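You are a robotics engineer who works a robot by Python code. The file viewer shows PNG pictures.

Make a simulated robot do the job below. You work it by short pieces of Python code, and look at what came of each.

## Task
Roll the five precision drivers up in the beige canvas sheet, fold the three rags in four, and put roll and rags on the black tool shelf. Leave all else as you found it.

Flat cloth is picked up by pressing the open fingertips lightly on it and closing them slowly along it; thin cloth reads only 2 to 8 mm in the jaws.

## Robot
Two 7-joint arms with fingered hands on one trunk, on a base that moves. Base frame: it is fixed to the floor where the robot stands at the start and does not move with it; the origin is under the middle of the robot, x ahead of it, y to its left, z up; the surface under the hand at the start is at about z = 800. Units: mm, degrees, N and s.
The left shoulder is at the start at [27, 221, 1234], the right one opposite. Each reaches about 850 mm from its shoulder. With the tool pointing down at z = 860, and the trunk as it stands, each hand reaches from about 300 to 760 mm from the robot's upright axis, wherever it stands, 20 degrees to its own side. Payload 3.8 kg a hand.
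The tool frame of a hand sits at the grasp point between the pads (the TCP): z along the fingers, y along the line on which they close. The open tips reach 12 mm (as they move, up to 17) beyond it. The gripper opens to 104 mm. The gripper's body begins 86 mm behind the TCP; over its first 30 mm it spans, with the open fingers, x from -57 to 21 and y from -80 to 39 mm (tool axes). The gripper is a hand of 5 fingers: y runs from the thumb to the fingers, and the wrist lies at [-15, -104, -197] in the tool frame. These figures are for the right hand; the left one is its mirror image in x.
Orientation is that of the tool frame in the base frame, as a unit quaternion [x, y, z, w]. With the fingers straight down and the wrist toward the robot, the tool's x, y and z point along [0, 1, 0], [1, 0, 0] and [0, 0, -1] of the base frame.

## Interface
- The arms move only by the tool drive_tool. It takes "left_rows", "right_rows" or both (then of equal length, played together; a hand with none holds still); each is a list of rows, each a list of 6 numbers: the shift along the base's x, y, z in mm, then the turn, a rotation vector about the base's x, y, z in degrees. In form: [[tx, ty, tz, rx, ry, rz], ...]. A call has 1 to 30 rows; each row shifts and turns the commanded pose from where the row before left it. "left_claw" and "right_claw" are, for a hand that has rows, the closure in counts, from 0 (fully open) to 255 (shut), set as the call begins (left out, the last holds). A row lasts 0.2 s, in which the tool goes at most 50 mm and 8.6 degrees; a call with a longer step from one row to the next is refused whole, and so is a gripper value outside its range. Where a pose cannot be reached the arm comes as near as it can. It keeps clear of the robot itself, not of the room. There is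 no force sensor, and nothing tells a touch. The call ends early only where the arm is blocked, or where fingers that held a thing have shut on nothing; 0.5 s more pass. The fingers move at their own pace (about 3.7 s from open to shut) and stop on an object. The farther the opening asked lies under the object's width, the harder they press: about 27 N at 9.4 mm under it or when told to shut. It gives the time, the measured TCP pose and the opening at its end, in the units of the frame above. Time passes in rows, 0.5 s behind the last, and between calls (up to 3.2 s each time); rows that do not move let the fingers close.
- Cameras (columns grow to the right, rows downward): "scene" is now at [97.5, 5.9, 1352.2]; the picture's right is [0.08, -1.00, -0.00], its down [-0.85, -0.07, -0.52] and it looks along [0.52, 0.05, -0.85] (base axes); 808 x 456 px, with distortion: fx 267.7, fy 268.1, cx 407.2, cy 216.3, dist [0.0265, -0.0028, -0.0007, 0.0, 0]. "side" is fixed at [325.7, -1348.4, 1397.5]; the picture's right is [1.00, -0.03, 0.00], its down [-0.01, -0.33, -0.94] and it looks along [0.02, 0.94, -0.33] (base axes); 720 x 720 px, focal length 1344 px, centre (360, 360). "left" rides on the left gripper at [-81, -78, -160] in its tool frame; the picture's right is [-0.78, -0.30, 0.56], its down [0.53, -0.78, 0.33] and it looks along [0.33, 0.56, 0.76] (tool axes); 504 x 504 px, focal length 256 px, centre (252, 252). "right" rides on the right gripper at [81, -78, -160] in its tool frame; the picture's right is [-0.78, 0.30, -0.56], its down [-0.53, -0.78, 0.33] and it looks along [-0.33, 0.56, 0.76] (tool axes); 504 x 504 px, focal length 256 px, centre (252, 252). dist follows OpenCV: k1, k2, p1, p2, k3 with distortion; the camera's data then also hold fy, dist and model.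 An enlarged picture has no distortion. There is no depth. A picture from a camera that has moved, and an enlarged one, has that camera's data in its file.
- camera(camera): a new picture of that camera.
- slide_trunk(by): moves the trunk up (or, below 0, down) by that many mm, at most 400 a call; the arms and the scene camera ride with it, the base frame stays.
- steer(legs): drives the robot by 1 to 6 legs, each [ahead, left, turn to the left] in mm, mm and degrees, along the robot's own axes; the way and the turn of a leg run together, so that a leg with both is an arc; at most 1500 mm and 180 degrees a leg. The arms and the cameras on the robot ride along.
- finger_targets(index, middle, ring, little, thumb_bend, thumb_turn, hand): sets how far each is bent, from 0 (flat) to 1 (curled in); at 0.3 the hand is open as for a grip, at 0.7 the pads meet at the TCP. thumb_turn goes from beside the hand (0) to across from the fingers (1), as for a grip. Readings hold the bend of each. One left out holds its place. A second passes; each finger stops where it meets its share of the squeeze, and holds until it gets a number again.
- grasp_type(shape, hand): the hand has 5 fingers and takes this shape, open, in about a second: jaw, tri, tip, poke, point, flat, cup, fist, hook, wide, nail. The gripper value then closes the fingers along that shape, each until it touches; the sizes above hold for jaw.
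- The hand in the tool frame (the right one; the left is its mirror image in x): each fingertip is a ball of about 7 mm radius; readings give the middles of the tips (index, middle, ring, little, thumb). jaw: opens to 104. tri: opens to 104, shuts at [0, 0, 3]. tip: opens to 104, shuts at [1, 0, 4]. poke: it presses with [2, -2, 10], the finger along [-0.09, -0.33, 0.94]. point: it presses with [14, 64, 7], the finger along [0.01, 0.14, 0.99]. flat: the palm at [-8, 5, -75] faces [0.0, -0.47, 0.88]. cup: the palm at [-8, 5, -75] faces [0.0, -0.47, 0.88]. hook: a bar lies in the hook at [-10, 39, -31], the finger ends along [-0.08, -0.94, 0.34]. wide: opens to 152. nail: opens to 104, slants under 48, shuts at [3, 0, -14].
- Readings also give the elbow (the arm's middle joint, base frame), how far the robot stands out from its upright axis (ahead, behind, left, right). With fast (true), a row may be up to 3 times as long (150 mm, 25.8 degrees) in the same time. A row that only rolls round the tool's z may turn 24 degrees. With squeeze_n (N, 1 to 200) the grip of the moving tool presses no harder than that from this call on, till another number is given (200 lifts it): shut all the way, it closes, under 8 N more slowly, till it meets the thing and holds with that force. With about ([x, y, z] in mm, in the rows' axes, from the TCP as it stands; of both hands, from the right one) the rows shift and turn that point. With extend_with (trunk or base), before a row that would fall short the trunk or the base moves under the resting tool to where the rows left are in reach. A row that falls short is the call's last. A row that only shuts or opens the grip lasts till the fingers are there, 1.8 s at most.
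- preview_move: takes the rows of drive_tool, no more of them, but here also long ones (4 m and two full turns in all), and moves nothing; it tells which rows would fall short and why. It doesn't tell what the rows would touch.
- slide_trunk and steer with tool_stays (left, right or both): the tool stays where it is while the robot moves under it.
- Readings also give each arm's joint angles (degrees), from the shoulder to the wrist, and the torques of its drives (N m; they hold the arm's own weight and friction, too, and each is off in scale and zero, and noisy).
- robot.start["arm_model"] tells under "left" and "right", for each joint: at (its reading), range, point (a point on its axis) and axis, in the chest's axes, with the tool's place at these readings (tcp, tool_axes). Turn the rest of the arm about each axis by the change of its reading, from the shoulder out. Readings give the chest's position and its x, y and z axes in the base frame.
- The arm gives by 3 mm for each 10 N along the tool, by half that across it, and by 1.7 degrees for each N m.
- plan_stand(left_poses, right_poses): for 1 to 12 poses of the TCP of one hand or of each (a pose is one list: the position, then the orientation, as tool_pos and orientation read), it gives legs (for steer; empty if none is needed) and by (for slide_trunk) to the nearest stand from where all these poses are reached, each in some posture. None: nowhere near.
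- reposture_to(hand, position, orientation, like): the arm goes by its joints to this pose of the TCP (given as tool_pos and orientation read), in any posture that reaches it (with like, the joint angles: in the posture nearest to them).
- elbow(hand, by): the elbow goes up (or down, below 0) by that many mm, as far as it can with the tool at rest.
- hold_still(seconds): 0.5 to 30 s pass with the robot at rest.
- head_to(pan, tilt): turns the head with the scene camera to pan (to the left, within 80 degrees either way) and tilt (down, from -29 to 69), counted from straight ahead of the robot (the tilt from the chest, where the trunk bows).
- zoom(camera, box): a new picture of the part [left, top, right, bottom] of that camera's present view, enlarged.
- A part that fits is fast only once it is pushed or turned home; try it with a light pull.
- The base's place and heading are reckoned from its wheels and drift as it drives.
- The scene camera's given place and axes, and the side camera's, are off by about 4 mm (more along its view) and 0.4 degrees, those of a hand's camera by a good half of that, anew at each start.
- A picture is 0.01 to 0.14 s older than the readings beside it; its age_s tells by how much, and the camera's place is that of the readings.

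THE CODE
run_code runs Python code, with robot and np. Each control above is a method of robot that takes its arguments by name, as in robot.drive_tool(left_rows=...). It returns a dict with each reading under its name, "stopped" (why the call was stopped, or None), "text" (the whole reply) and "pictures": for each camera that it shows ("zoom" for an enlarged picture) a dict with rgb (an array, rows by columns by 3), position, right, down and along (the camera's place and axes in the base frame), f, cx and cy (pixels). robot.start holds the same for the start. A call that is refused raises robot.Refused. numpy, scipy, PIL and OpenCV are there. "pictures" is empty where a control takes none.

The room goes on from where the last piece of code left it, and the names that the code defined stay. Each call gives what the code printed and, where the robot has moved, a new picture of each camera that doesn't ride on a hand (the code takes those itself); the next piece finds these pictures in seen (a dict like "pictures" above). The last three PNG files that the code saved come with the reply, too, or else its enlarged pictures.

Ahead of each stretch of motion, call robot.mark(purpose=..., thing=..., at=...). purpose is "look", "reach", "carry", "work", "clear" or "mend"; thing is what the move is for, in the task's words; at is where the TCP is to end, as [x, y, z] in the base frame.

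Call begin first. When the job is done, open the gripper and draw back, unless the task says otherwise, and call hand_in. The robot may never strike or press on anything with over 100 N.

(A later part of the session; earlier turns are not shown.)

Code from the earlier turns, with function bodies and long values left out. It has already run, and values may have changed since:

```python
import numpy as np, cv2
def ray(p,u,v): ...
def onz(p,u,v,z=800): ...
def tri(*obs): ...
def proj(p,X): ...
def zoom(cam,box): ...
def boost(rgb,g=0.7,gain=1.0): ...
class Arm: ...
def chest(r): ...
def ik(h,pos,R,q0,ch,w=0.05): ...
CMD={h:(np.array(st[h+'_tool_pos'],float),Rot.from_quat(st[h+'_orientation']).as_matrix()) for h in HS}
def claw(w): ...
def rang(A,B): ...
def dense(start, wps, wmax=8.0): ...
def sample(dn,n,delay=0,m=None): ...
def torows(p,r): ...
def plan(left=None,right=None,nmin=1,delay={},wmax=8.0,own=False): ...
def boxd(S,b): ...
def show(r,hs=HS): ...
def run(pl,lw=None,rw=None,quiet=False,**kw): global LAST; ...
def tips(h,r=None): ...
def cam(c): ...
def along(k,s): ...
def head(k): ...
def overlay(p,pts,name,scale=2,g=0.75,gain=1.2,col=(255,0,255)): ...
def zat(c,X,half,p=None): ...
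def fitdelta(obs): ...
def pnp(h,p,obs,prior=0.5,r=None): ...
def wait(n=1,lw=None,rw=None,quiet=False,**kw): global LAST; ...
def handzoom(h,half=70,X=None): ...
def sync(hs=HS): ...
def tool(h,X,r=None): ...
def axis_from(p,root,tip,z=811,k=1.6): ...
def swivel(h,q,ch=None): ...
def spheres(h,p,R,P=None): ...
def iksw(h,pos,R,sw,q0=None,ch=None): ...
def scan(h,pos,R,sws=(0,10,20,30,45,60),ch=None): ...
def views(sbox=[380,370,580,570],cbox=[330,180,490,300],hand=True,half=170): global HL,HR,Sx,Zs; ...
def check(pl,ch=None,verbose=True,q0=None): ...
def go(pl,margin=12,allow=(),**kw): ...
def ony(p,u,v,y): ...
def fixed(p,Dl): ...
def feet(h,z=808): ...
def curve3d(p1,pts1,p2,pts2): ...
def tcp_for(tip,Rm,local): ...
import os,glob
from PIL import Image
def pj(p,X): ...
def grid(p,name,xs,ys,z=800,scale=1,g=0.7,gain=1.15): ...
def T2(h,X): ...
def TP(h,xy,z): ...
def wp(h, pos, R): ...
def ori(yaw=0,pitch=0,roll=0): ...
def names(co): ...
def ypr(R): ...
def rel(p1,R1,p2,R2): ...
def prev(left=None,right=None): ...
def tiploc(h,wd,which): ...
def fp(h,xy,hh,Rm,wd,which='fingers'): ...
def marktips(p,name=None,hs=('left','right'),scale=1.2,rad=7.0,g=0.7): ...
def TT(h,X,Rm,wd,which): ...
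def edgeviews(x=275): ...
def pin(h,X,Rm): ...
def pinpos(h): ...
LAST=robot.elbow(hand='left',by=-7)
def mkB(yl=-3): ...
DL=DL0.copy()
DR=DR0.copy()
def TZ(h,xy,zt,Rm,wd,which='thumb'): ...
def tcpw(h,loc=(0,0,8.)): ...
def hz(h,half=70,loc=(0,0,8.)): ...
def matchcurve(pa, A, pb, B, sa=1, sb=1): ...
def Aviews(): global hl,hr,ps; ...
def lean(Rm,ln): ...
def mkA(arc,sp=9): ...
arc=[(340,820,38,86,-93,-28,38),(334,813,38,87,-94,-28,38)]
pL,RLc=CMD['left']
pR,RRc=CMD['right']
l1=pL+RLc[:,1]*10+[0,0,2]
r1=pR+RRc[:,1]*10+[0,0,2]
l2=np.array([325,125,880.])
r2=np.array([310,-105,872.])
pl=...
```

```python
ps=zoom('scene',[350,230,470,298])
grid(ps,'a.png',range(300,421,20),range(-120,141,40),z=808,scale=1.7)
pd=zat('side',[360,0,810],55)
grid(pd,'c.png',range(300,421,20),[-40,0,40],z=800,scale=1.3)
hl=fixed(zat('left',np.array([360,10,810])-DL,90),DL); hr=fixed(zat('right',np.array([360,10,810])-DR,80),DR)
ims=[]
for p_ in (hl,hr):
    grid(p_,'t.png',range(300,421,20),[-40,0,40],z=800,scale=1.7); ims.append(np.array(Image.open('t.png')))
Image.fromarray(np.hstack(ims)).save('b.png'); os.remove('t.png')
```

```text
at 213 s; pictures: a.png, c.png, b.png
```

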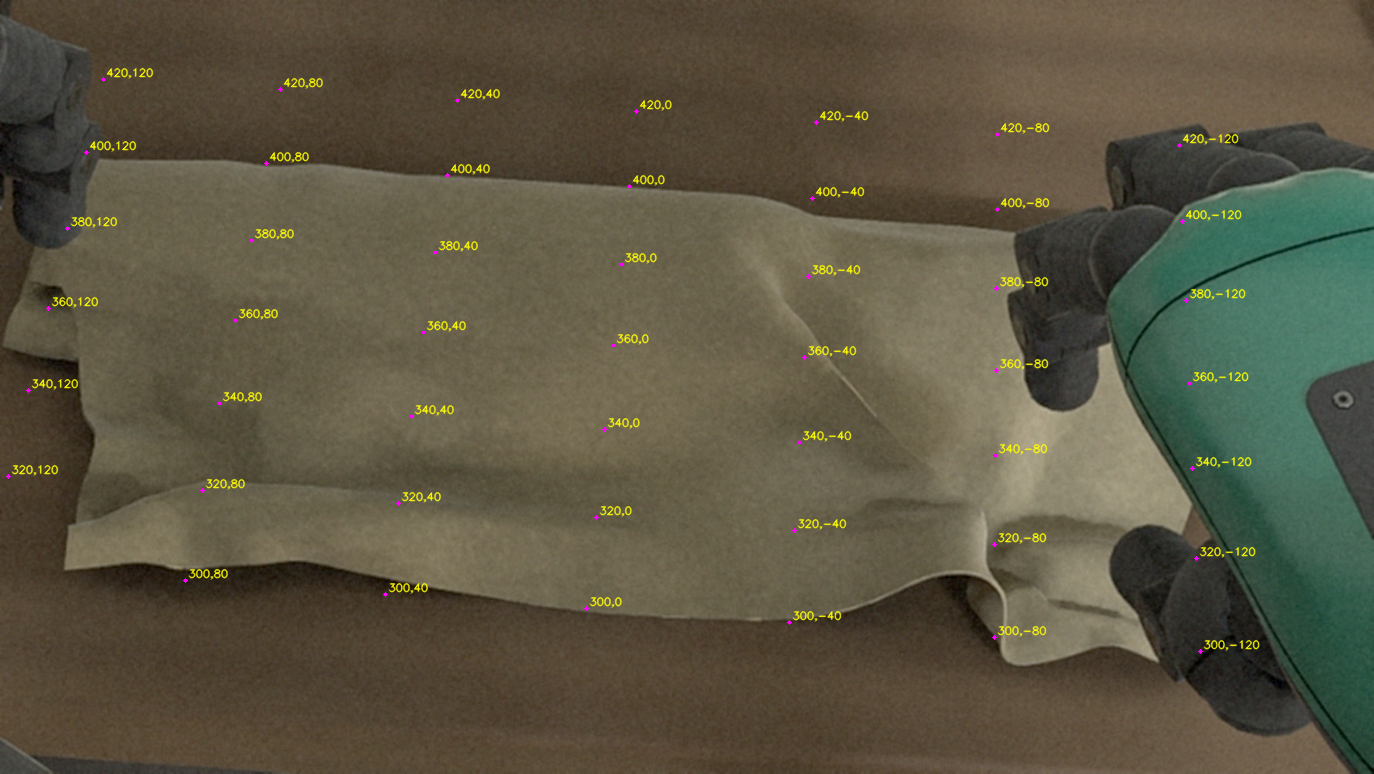

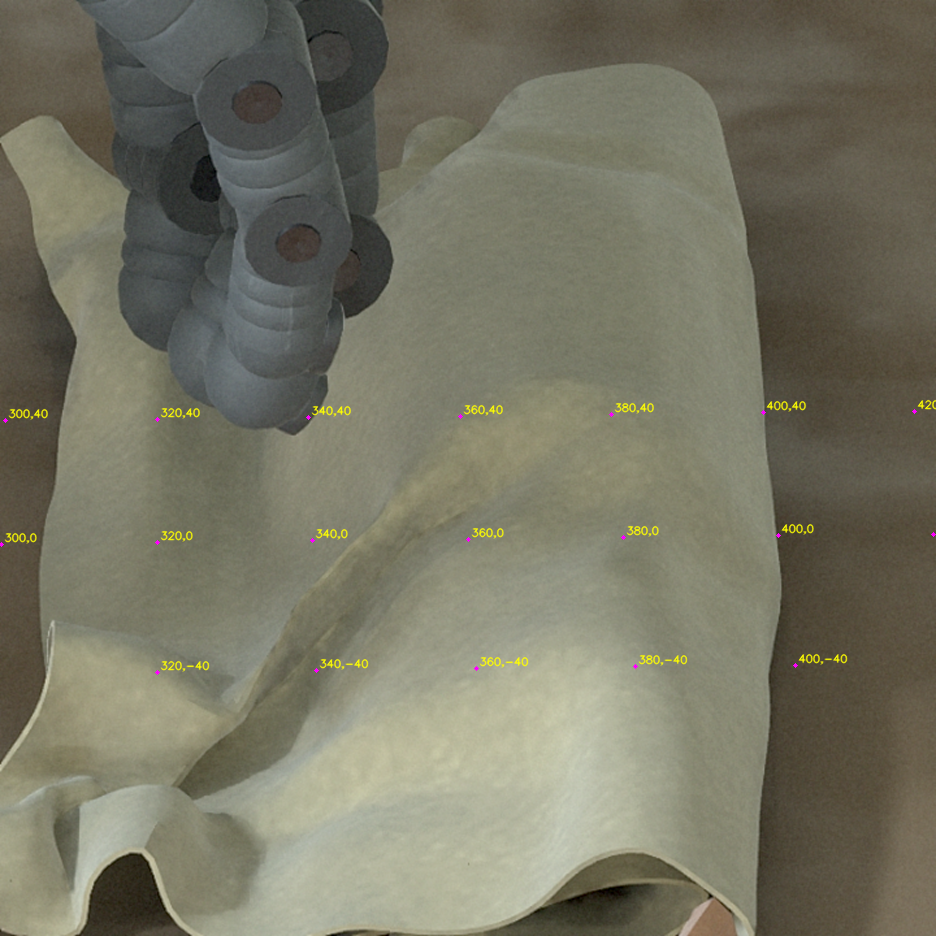

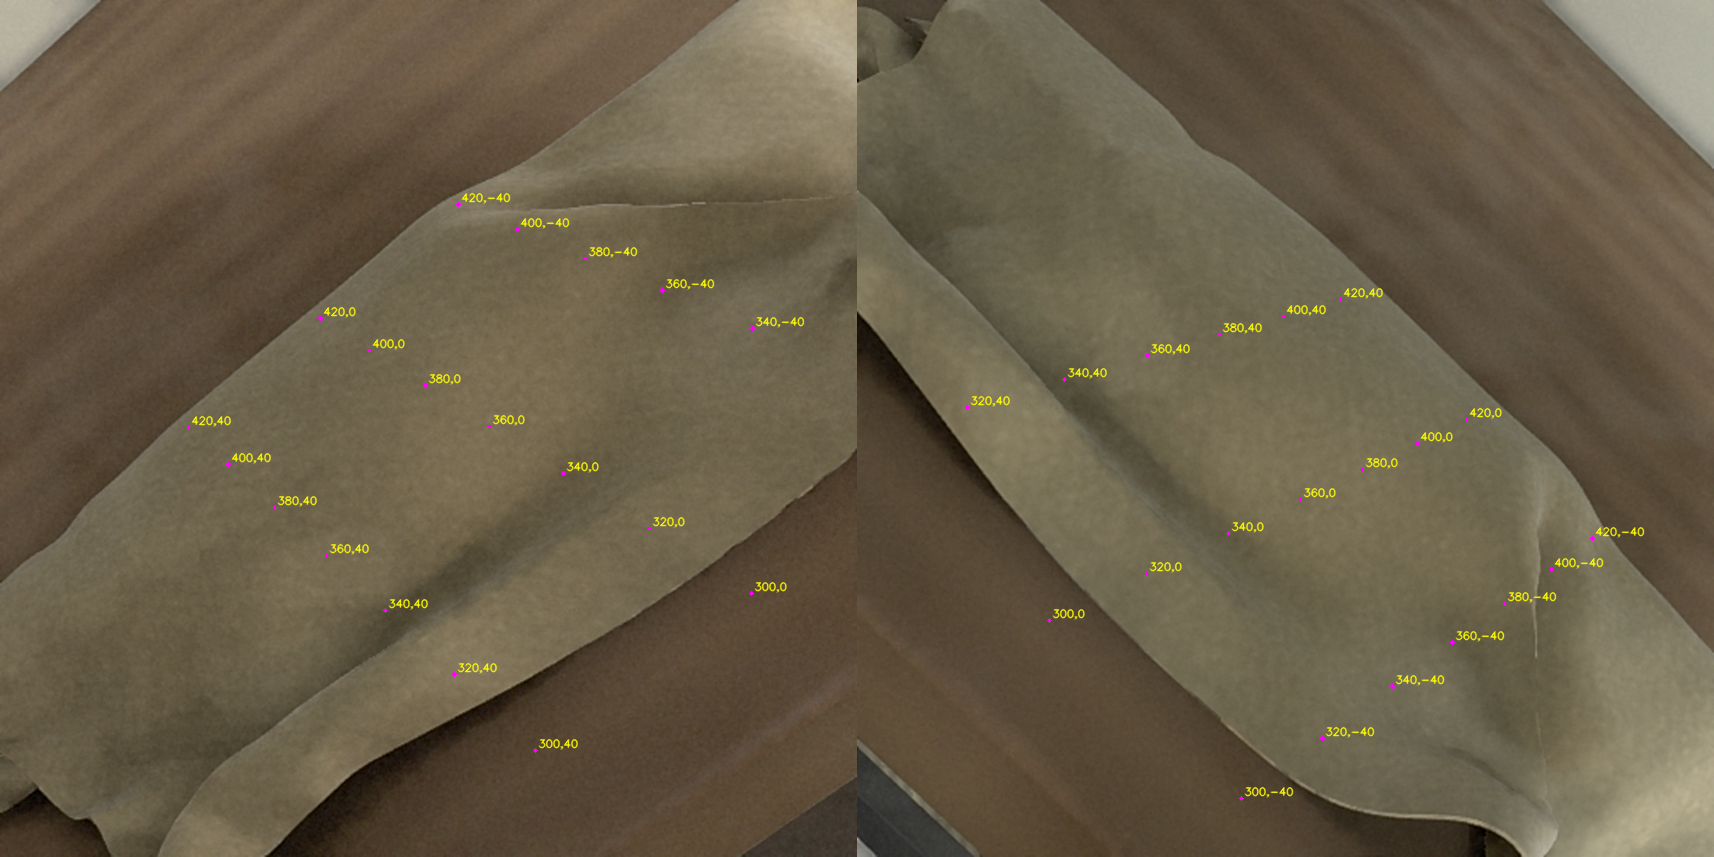

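```python
Rg=ori(0,0.5)
g=T2('left',[370.5,8,0]); g[2]=819.3
robot.mark(purpose='reach',thing='roll',at=[float(x) for x in g])
pl=plan(left=[(g+[-8,25,62],ori(-4,8),22),(g+[0,0,42],Rg,16),(g+[0,0,8],Rg,12),(g,Rg,4)],right=[(np.array([335,-235,905.]),ori(25,15),30)],own=True)
r=go(pl,lw=73,allow=('left table','right table'))
def rollviews(X,h='left'):
    marktips(zat('side',X,70),'c.png',hs=())
    marktips(hz(h,85),'b.png',hs=(),scale=1.8)
    marktips(zat('scene',X,34),'a.png',hs=(),scale=1.6)
rollviews([365,0,820])
```

```text
left end q [  0.5 -10.1 -20.7 106.5 -22.  -71.1  17.5] elbow [-40.  115.2 947.3]
right end q [-12.9  40.8  -4.  131.6  34.5 -52.1   5.1] elbow [ -88.3 -454.4 1012.1]
rows 13 {} {'q2': (np.float64(-11.2), 8)}
t 215.7 stopped None chest [-93.1, -44.0, 1236.0]
left [372.5  -0.7 819.4] err [0.5 0.3 0.1] 0.3 w 72.8 elbow [21.9, 226.0, 954.1] q [13.8, 13.2, -38.8, 106.5, -7.7, -77.6, 41.8] tq [8.0, -1.77, 1.98, 7.13, -0.51, 0.57, -0.01]
    tips [[-6.0, 43.7, 3.7], [10.8, 43.8, 4.2], [27.3, 44.5, 1.1], [41.9, 43.4, -13.4], [-0.3, -44.2, 2.0]]
right [ 335.9 -235.   905.3] err [0.9 0.  0.3] 0.2 w 22.5 elbow [-86.0, -458.1, 1015.0] q [-12.5, 41.9, -4.5, 131.6, 34.4, -51.7, 6.4] tq [5.92, 5.3, 6.15, 6.24, 0.01, 1.09, 0.0]
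    tips [[6.1, 18.2, 4.4], [-11.4, 18.5, 3.0], [-26.7, 18.3, -0.3], [-43.3, 19.7, -12.3], [0.8, -19.1, 2.6]]
at 216 s; pictures: scene, side, c.png, b.png, a.png
```

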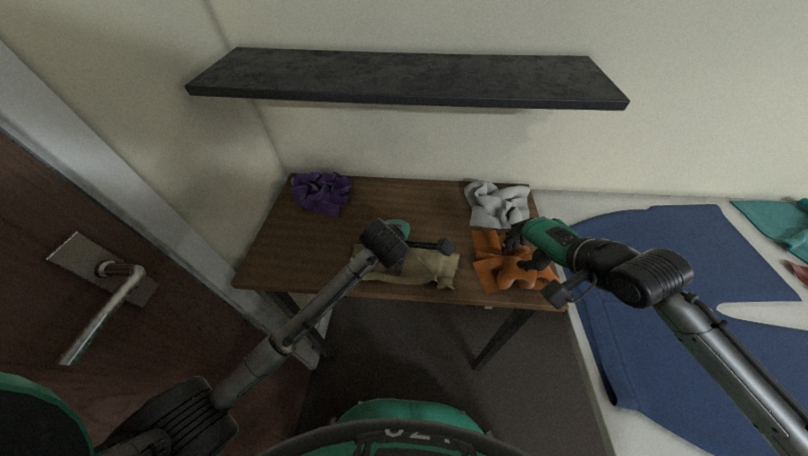

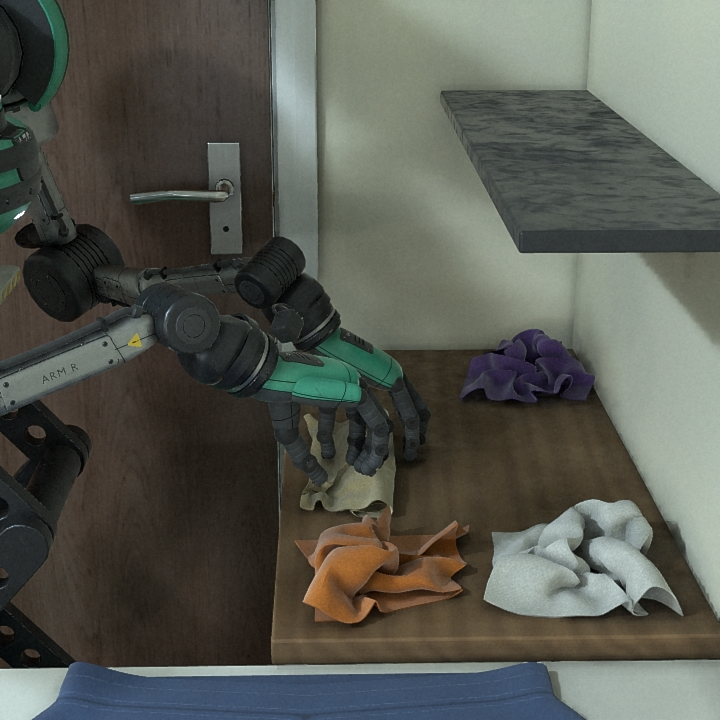

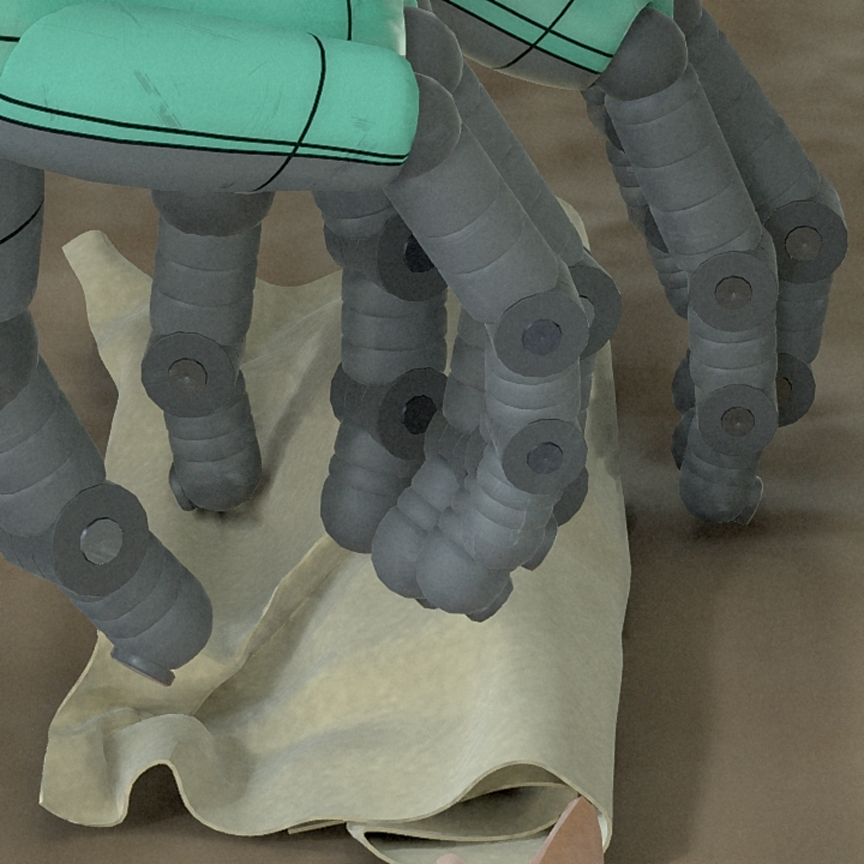

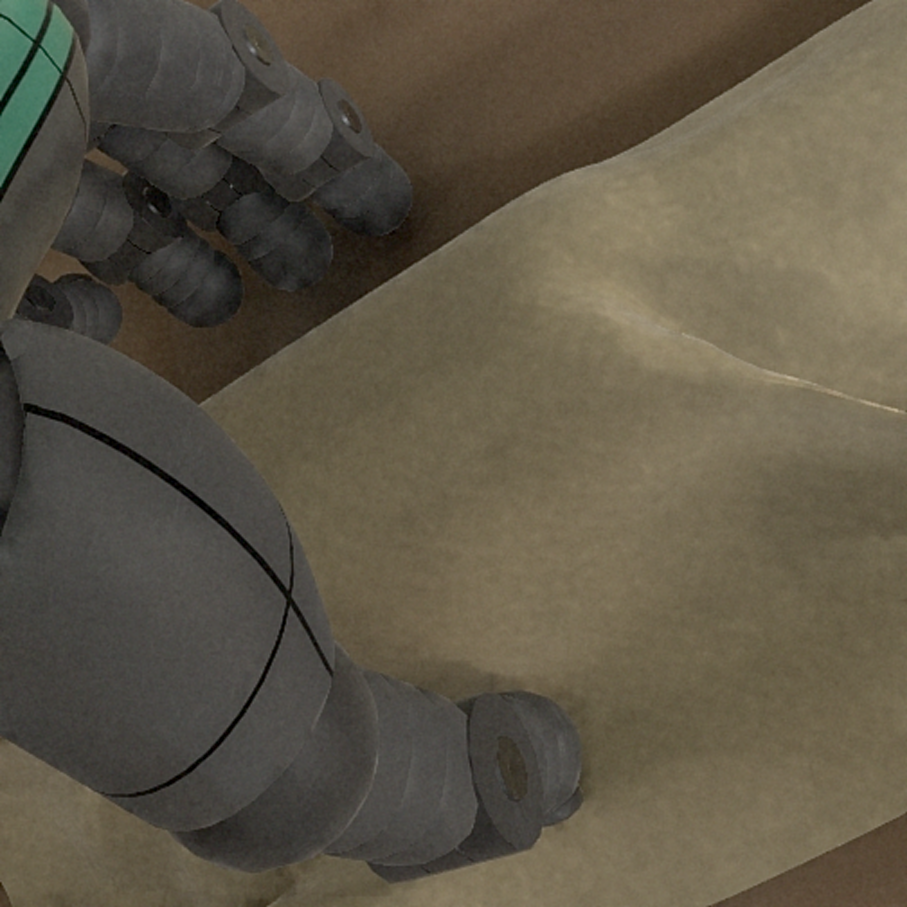

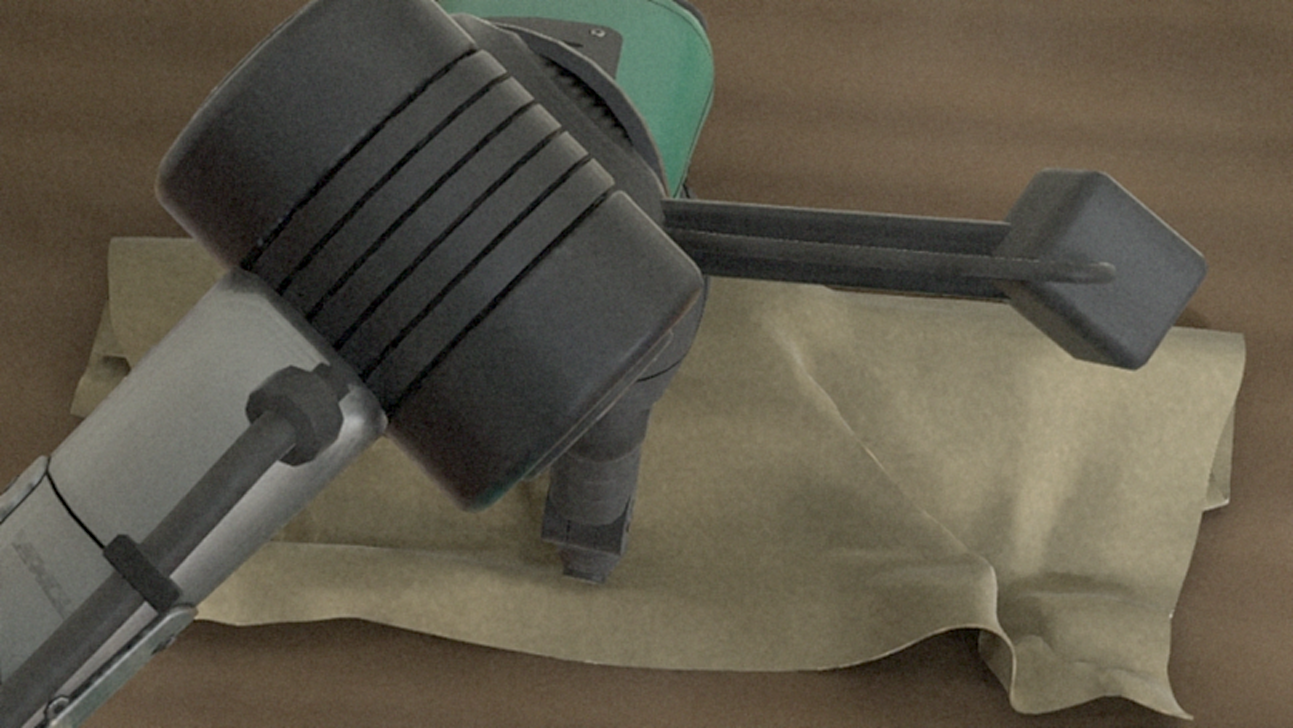

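```python
wait(1,lw=0,squeeze_n=10)
print(LAST['left_grip_width'])
wait(3,quiet=True); print(LAST['left_grip_width'],LAST['left_fingertips'])
rollviews([365,0,820])
```

```text
t 219.8 stopped None chest [-93.2, -44.0, 1236.0]
left [372.3  -0.9 819.9] err [0.3 0.1 0.6] 0.3 w 16.1 elbow [20.9, 226.1, 954.0] q [13.8, 13.2, -38.8, 106.6, -7.8, -77.6, 41.8] tq [7.74, -0.97, 2.01, 6.59, -0.44, 0.48, 0.02]
    tips [[-5.1, 1.4, 3.9], [10.9, 0.8, 4.0], [26.7, 5.4, 0.7], [43.7, 43.5, -11.7], [-0.9, -34.9, 3.5]]
16.1
Traceback (most recent call last):
  File "code112", line 3, in <module>
    wait(3,quiet=True); print(LAST['left_grip_width'],LAST['left_fingertips'])
    ~~~~^^^^^^^^^^^^^^
  File "code11", line 10, in wait
    r=robot.drive_tool(**args,**kw);LAST=r
Refused: give rows for one hand, or as many for the one as for the other
at 220 s; pictures: scene, side
```

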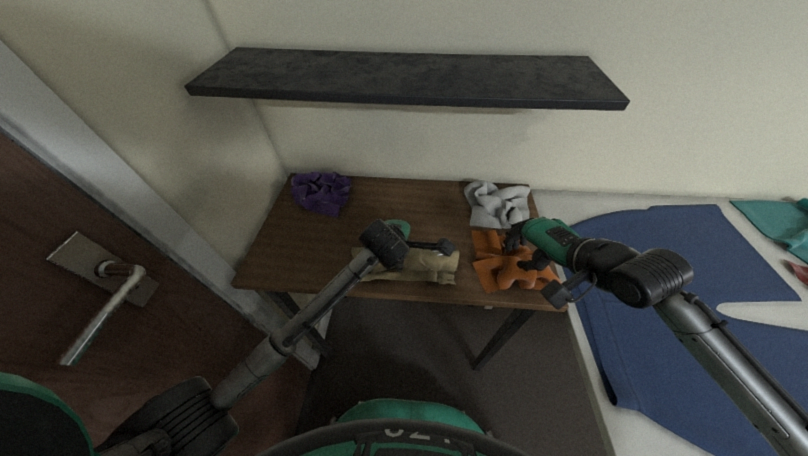

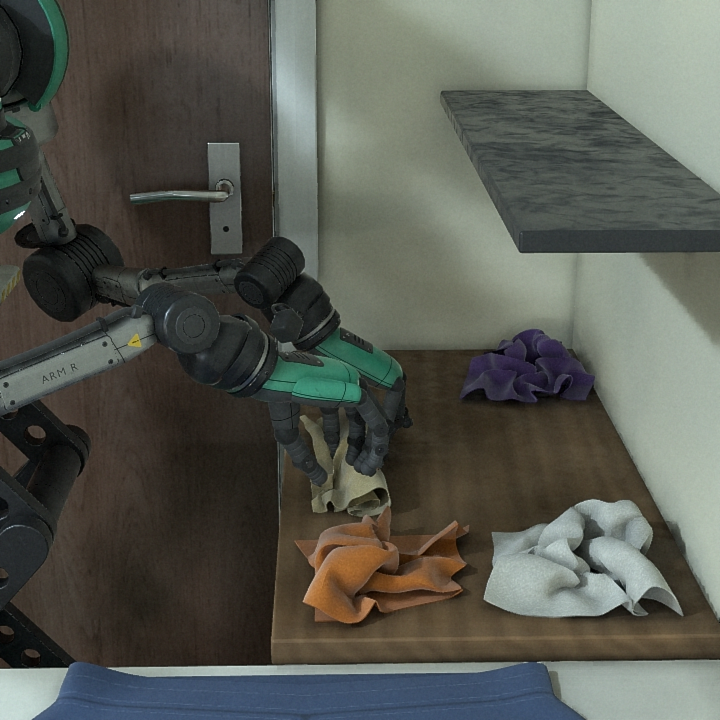

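```python
rollviews([365,0,820])
p_=cam('right'); marktips(p_,'t.png',hs=(),scale=1.6)
hr=fixed(zat('right',np.array([360,10,820])-DR,70),DR)
Image.fromarray(np.hstack([marktips(hz('left',85),hs=(),scale=1.6),marktips(hr,hs=(),scale=1.6)])).save('b.png'); os.remove('t.png')
```

```text
at 221 s; pictures: c.png, a.png, b.png
```

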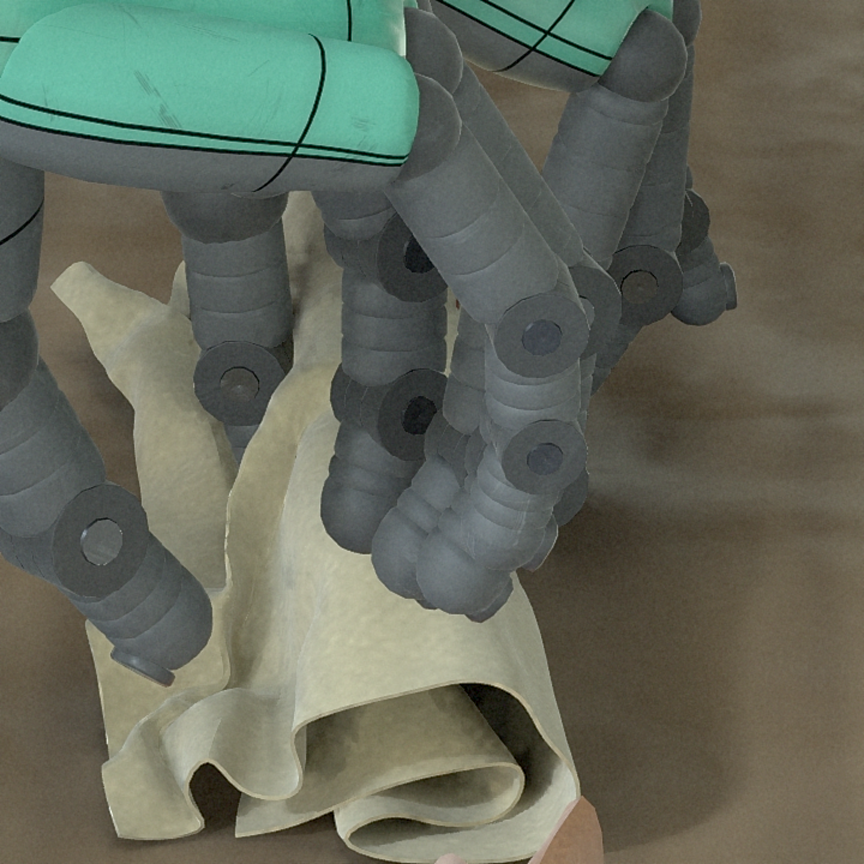

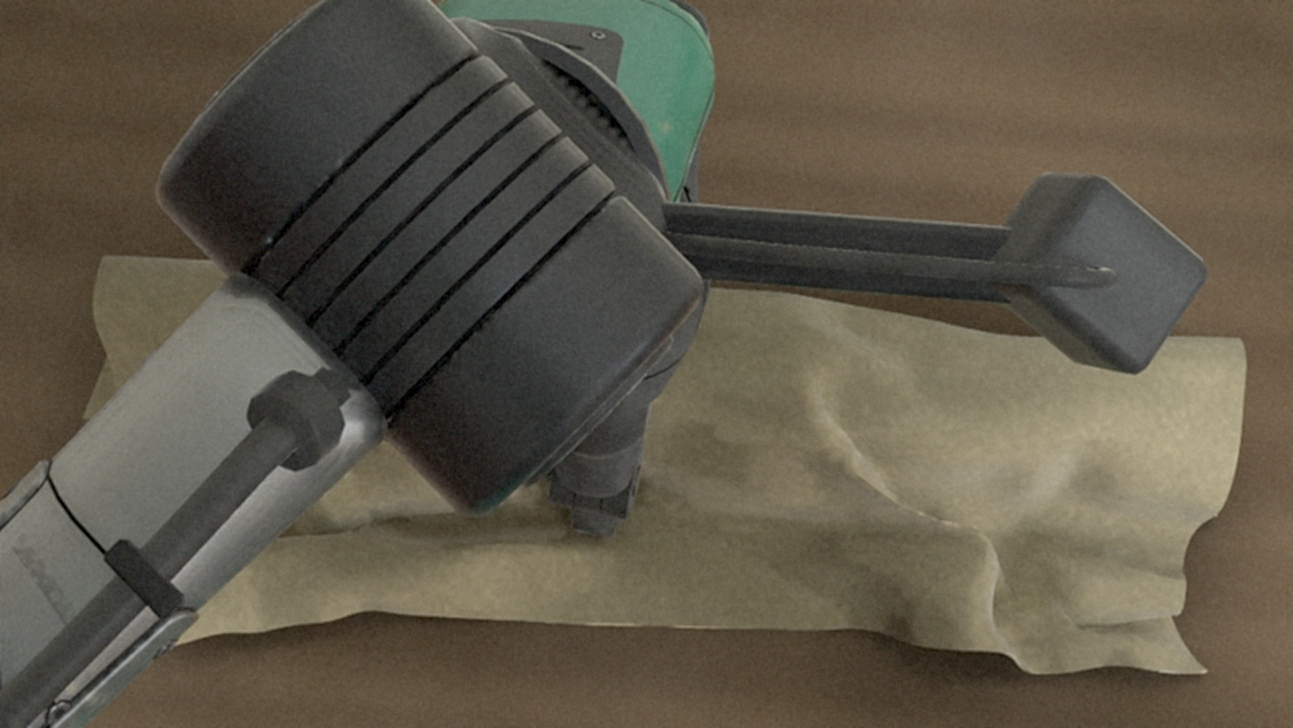

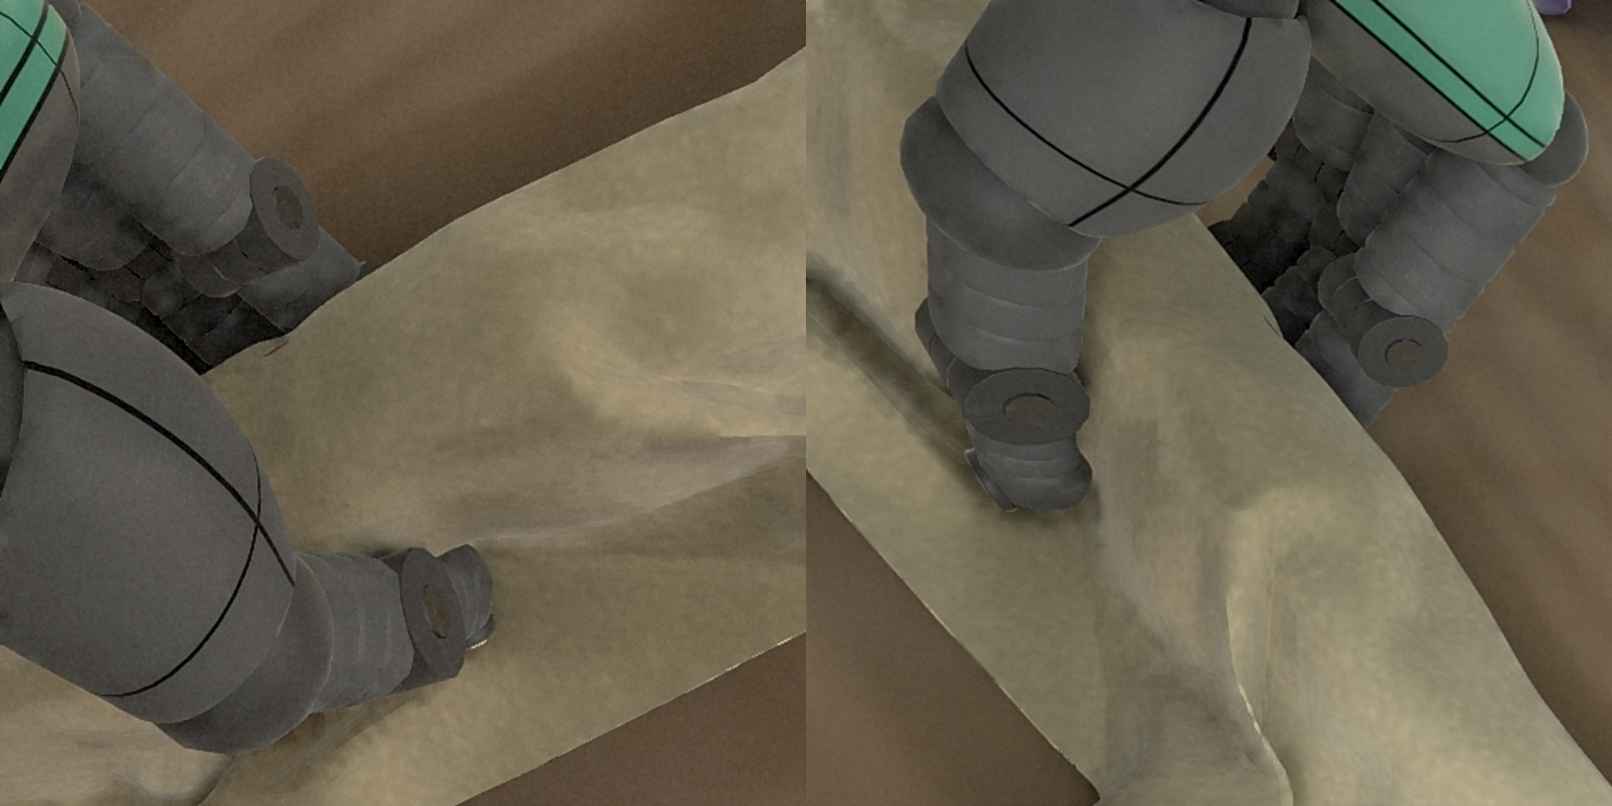

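```python
pL=CMD['left'][0].copy()
robot.mark(purpose='carry',thing='roll',at=[585.,0.,822.])
r=go(plan(left=[(pL+[0,0,12],None,5),(pL+[25,0,55],ori(0,8),11)]),allow=('left table',))
def rollviews(X):
    marktips(zat('side',X,75),'c.png',hs=())
    marktips(zat('scene',X,36),'a.png',hs=(),scale=1.6)
    hr=fixed(zat('right',np.array(X)-DR,110),DR)
    Image.fromarray(np.hstack([marktips(hz('left',110),hs=(),scale=1.6),marktips(hr,hs=(),scale=1.6)])).save('b.png')
rollviews([385,0,850])
```

```text
left end q [ 16.4  13.5 -38.5 111.1 -10.4 -78.2  41.5] elbow [ 34.4 227.  958.2]
rows 9 {} {'q2': (np.float64(13.1), 3)}
t 223.3 stopped None chest [-93.0, -44.0, 1236.0]
left [397.   -0.3 874.6] err [0.  0.7 0.3] 0.3 w 11.8 elbow [34.0, 225.8, 958.0] q [16.2, 13.3, -38.0, 111.3, -10.2, -78.3, 41.2] tq [9.69, -1.98, 2.51, 6.94, -0.46, 0.57, -0.04]
    tips [[-7.5, 2.3, 3.1], [11.2, -0.7, 4.3], [27.0, 5.9, 0.1], [43.7, 43.5, -11.7], [-0.1, -33.0, 2.3]]
at 224 s; pictures: scene, side, c.png, a.png, b.png
```

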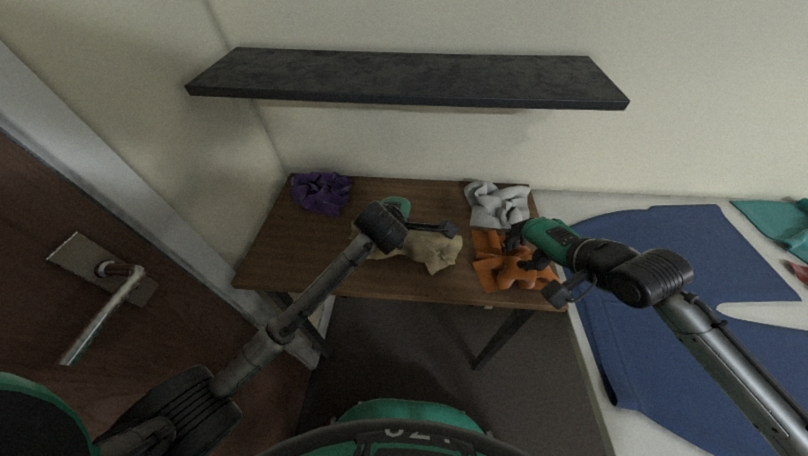

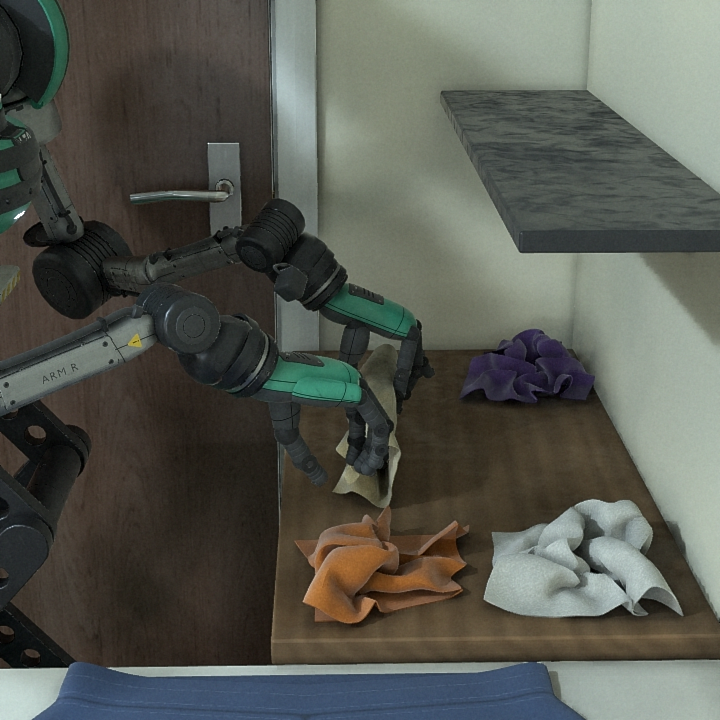

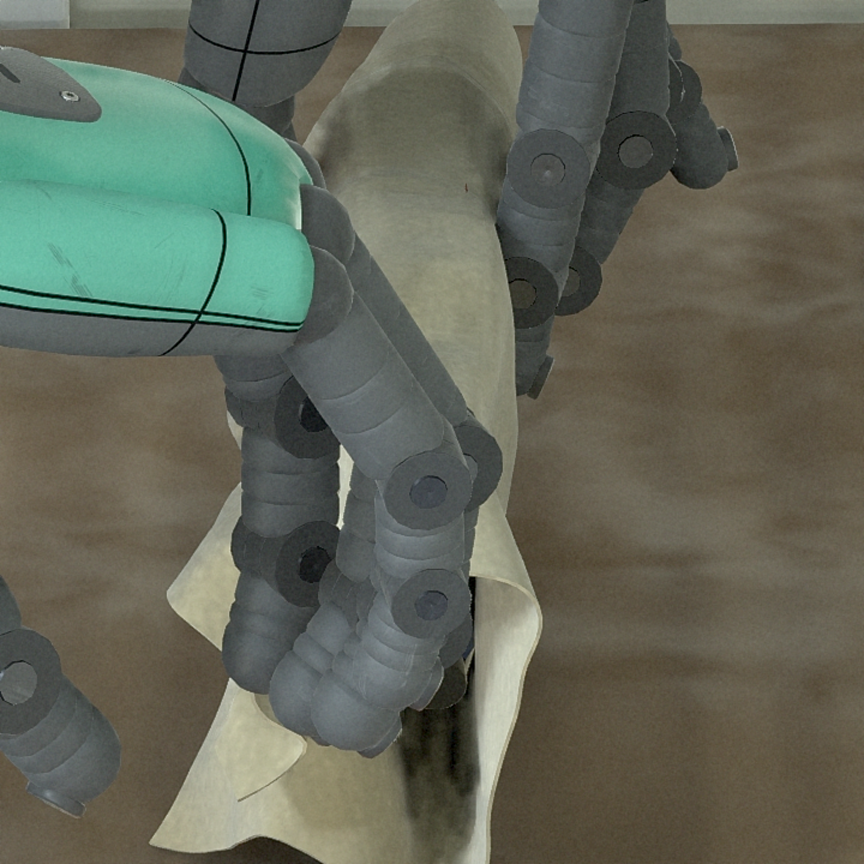

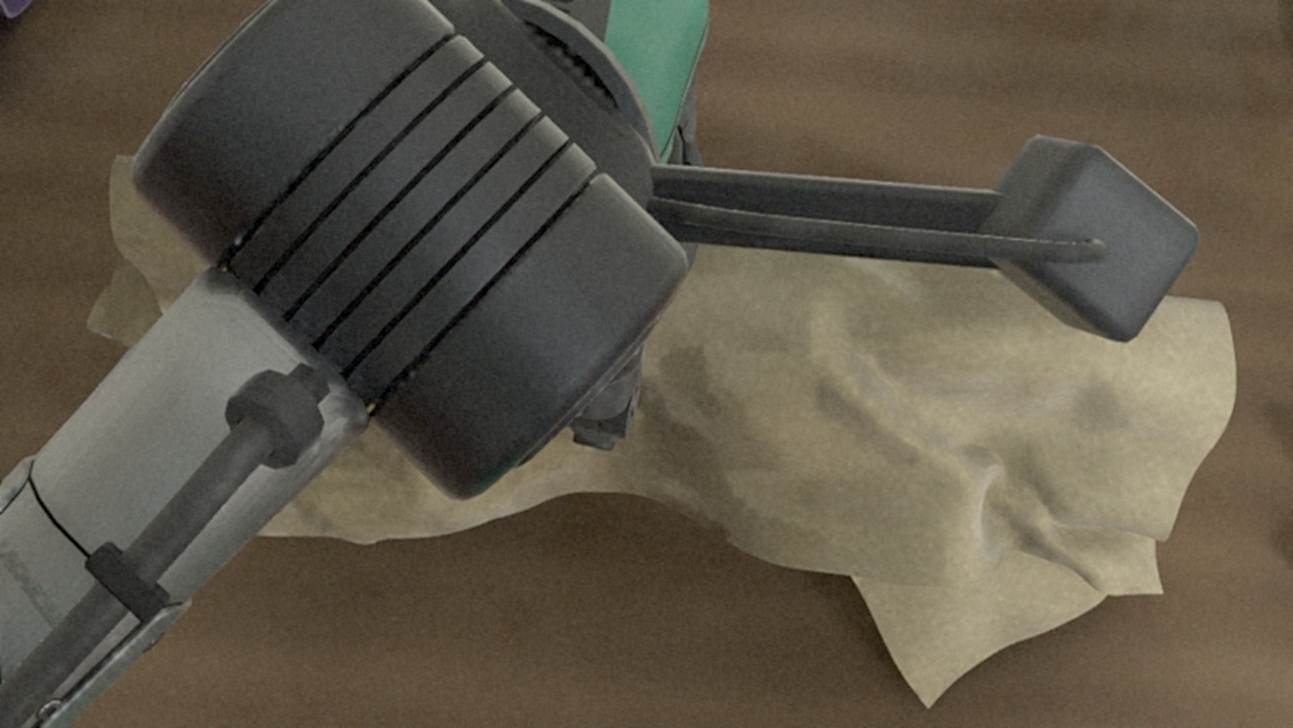

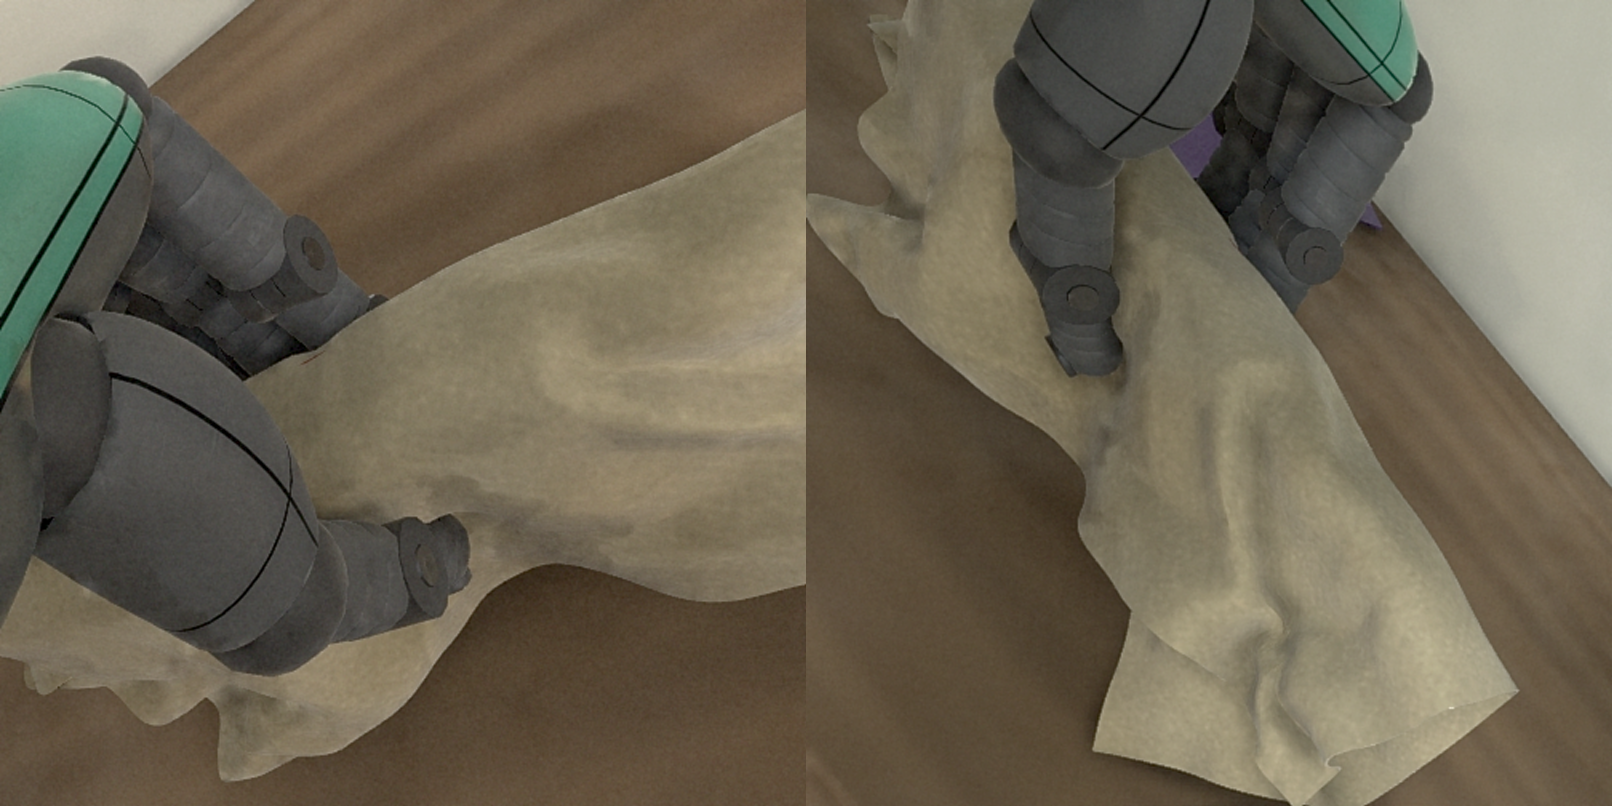

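```python
marktips(zat('side',[375,-60,835],90),'c.png',hs=(),scale=1.4)
hr=fixed(zat('right',np.array([375,-60,835])-DR,150),DR)
hl=fixed(zat('left',np.array([375,-50,835])-DL,190),DL)
Image.fromarray(np.hstack([marktips(hl,hs=(),scale=1.7),marktips(hr,hs=(),scale=1.7)])).save('b.png')
```

```text
at 224 s; pictures: c.png, b.png
```

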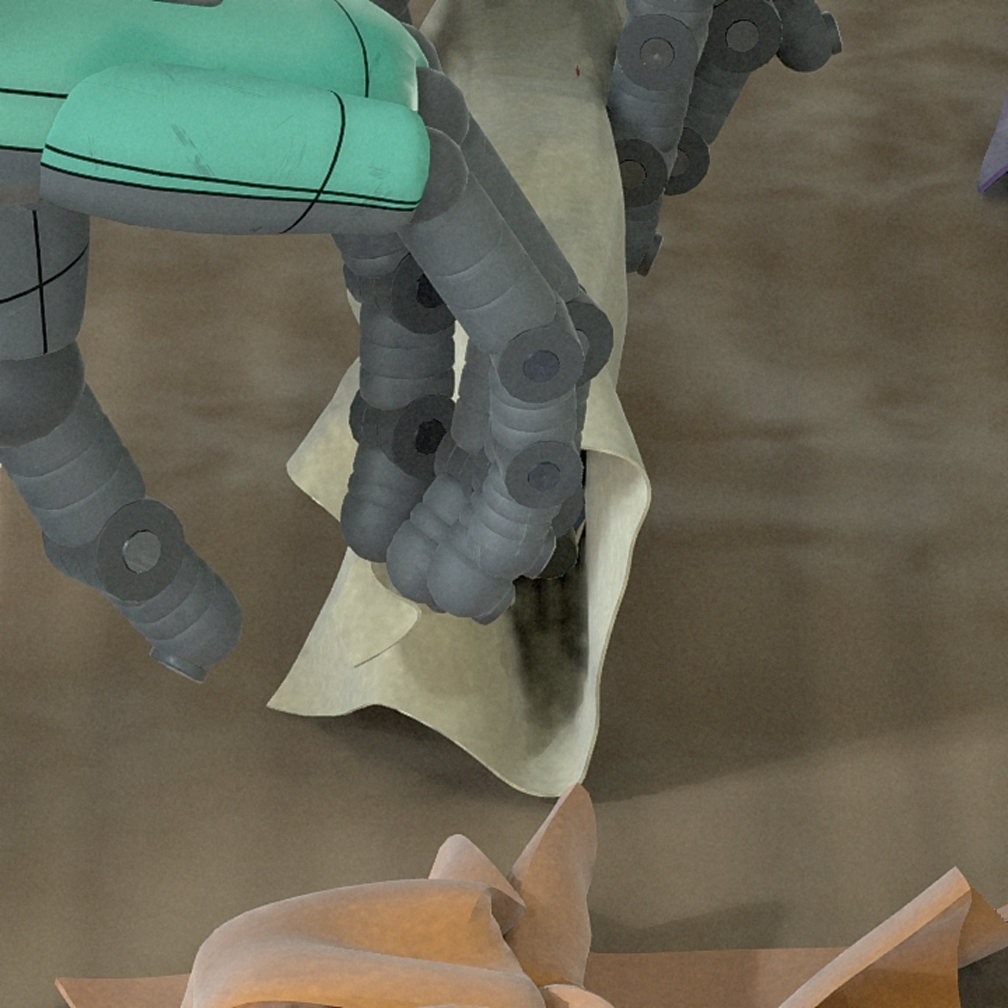

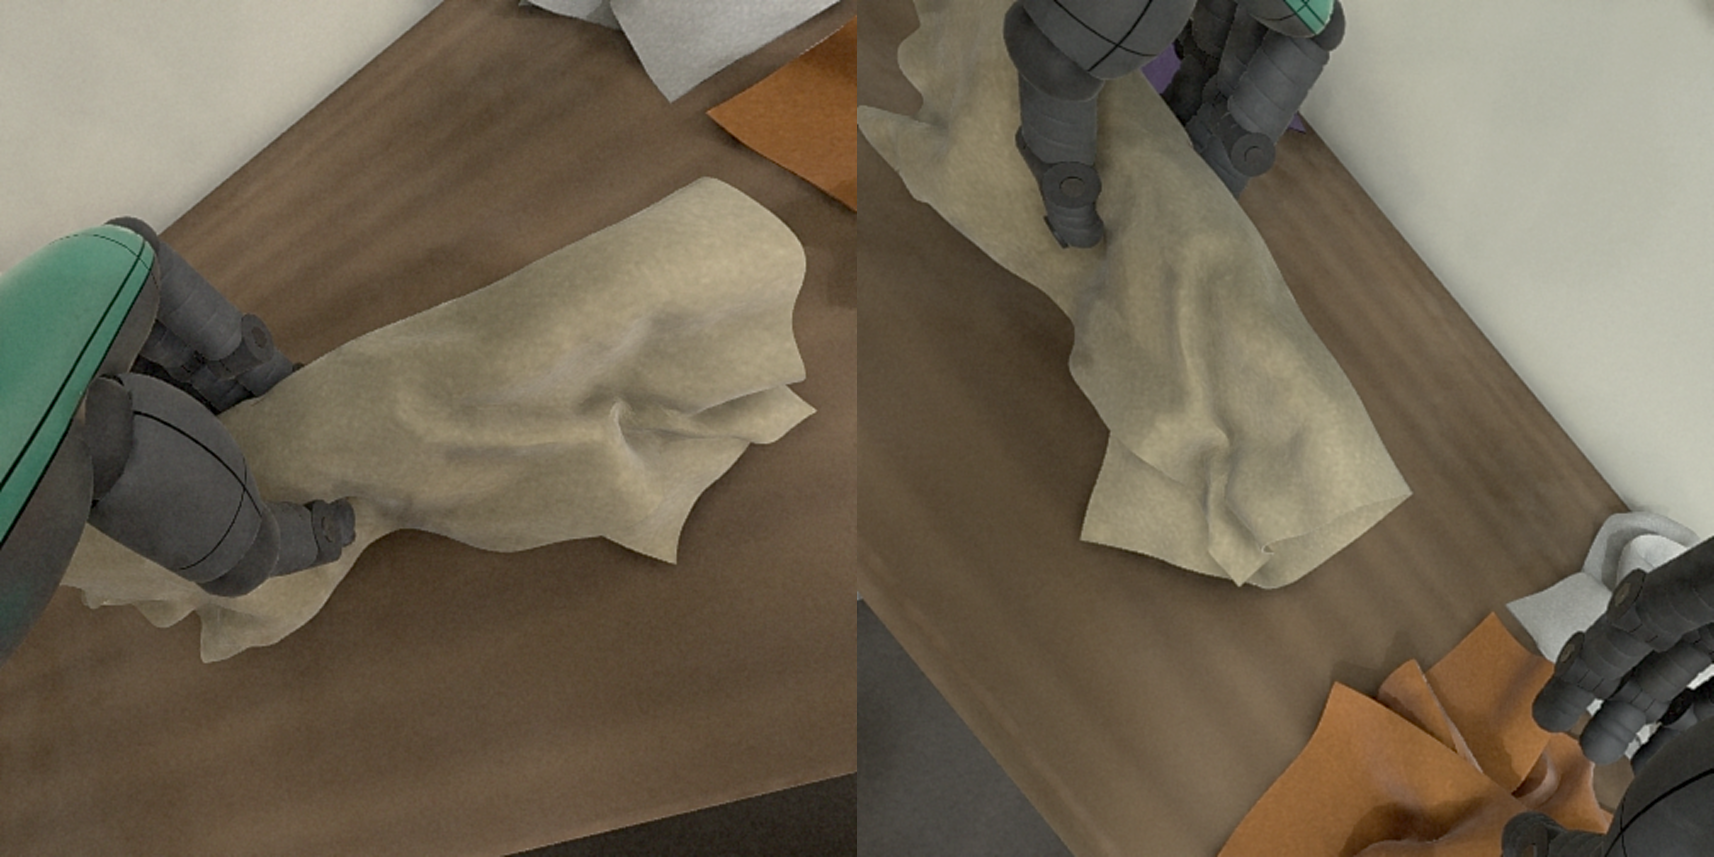

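```python
y0=CMD['left'][0][1]
wps=[(np.array([450,y0,900.]),ori(0,14),25),(np.array([560,y0,905.]),ori(0,22),25),(np.array([603,y0,895.]),ori(0,25),15),(np.array([598,y0,862.]),ori(0,25),10),(np.array([583,y0,843.]),ori(0,25),8)]
robot.mark(purpose='carry',thing='roll',at=[555.,0.,831.])
r=go(plan(left=wps),allow=('left table',))
rollviews([570,0,830]); print(tips('left')+DL)
```

```text
left end q [ 34.9   3.8 -36.8  67.3 -22.7 -42.4  51.4] elbow [120.2 178.3 996.8]
rows 18 {'left back': (33, 2, 11)} {'q2': (np.float64(3.2), 15)}
t 228.0 stopped None chest [-93.0, -44.1, 1236.1]
left [582.5  -0.2 842.1] err [-0.5  0.8 -0.9] 0.2 w 11.7 elbow [128.1, 193.0, 1004.0] q [37.4, 7.1, -42.7, 67.4, -20.2, -43.7, 56.4] tq [15.34, -2.18, 3.22, 6.75, -0.52, 0.55, -0.06]
    tips [[-7.5, 2.3, 3.1], [11.2, -0.7, 4.3], [27.0, 5.9, 0.1], [43.7, 43.5, -11.7], [1.5, -32.0, 3.2]]
[[584.4   1.3 836.3]
 [582.2  20.  833.9]
 [586.4  35.8 840.4]
 [615.5  52.6 867. ]
 [553.4  10.3 821.7]]
at 229 s; pictures: scene, side, c.png, a.png, b.png
```

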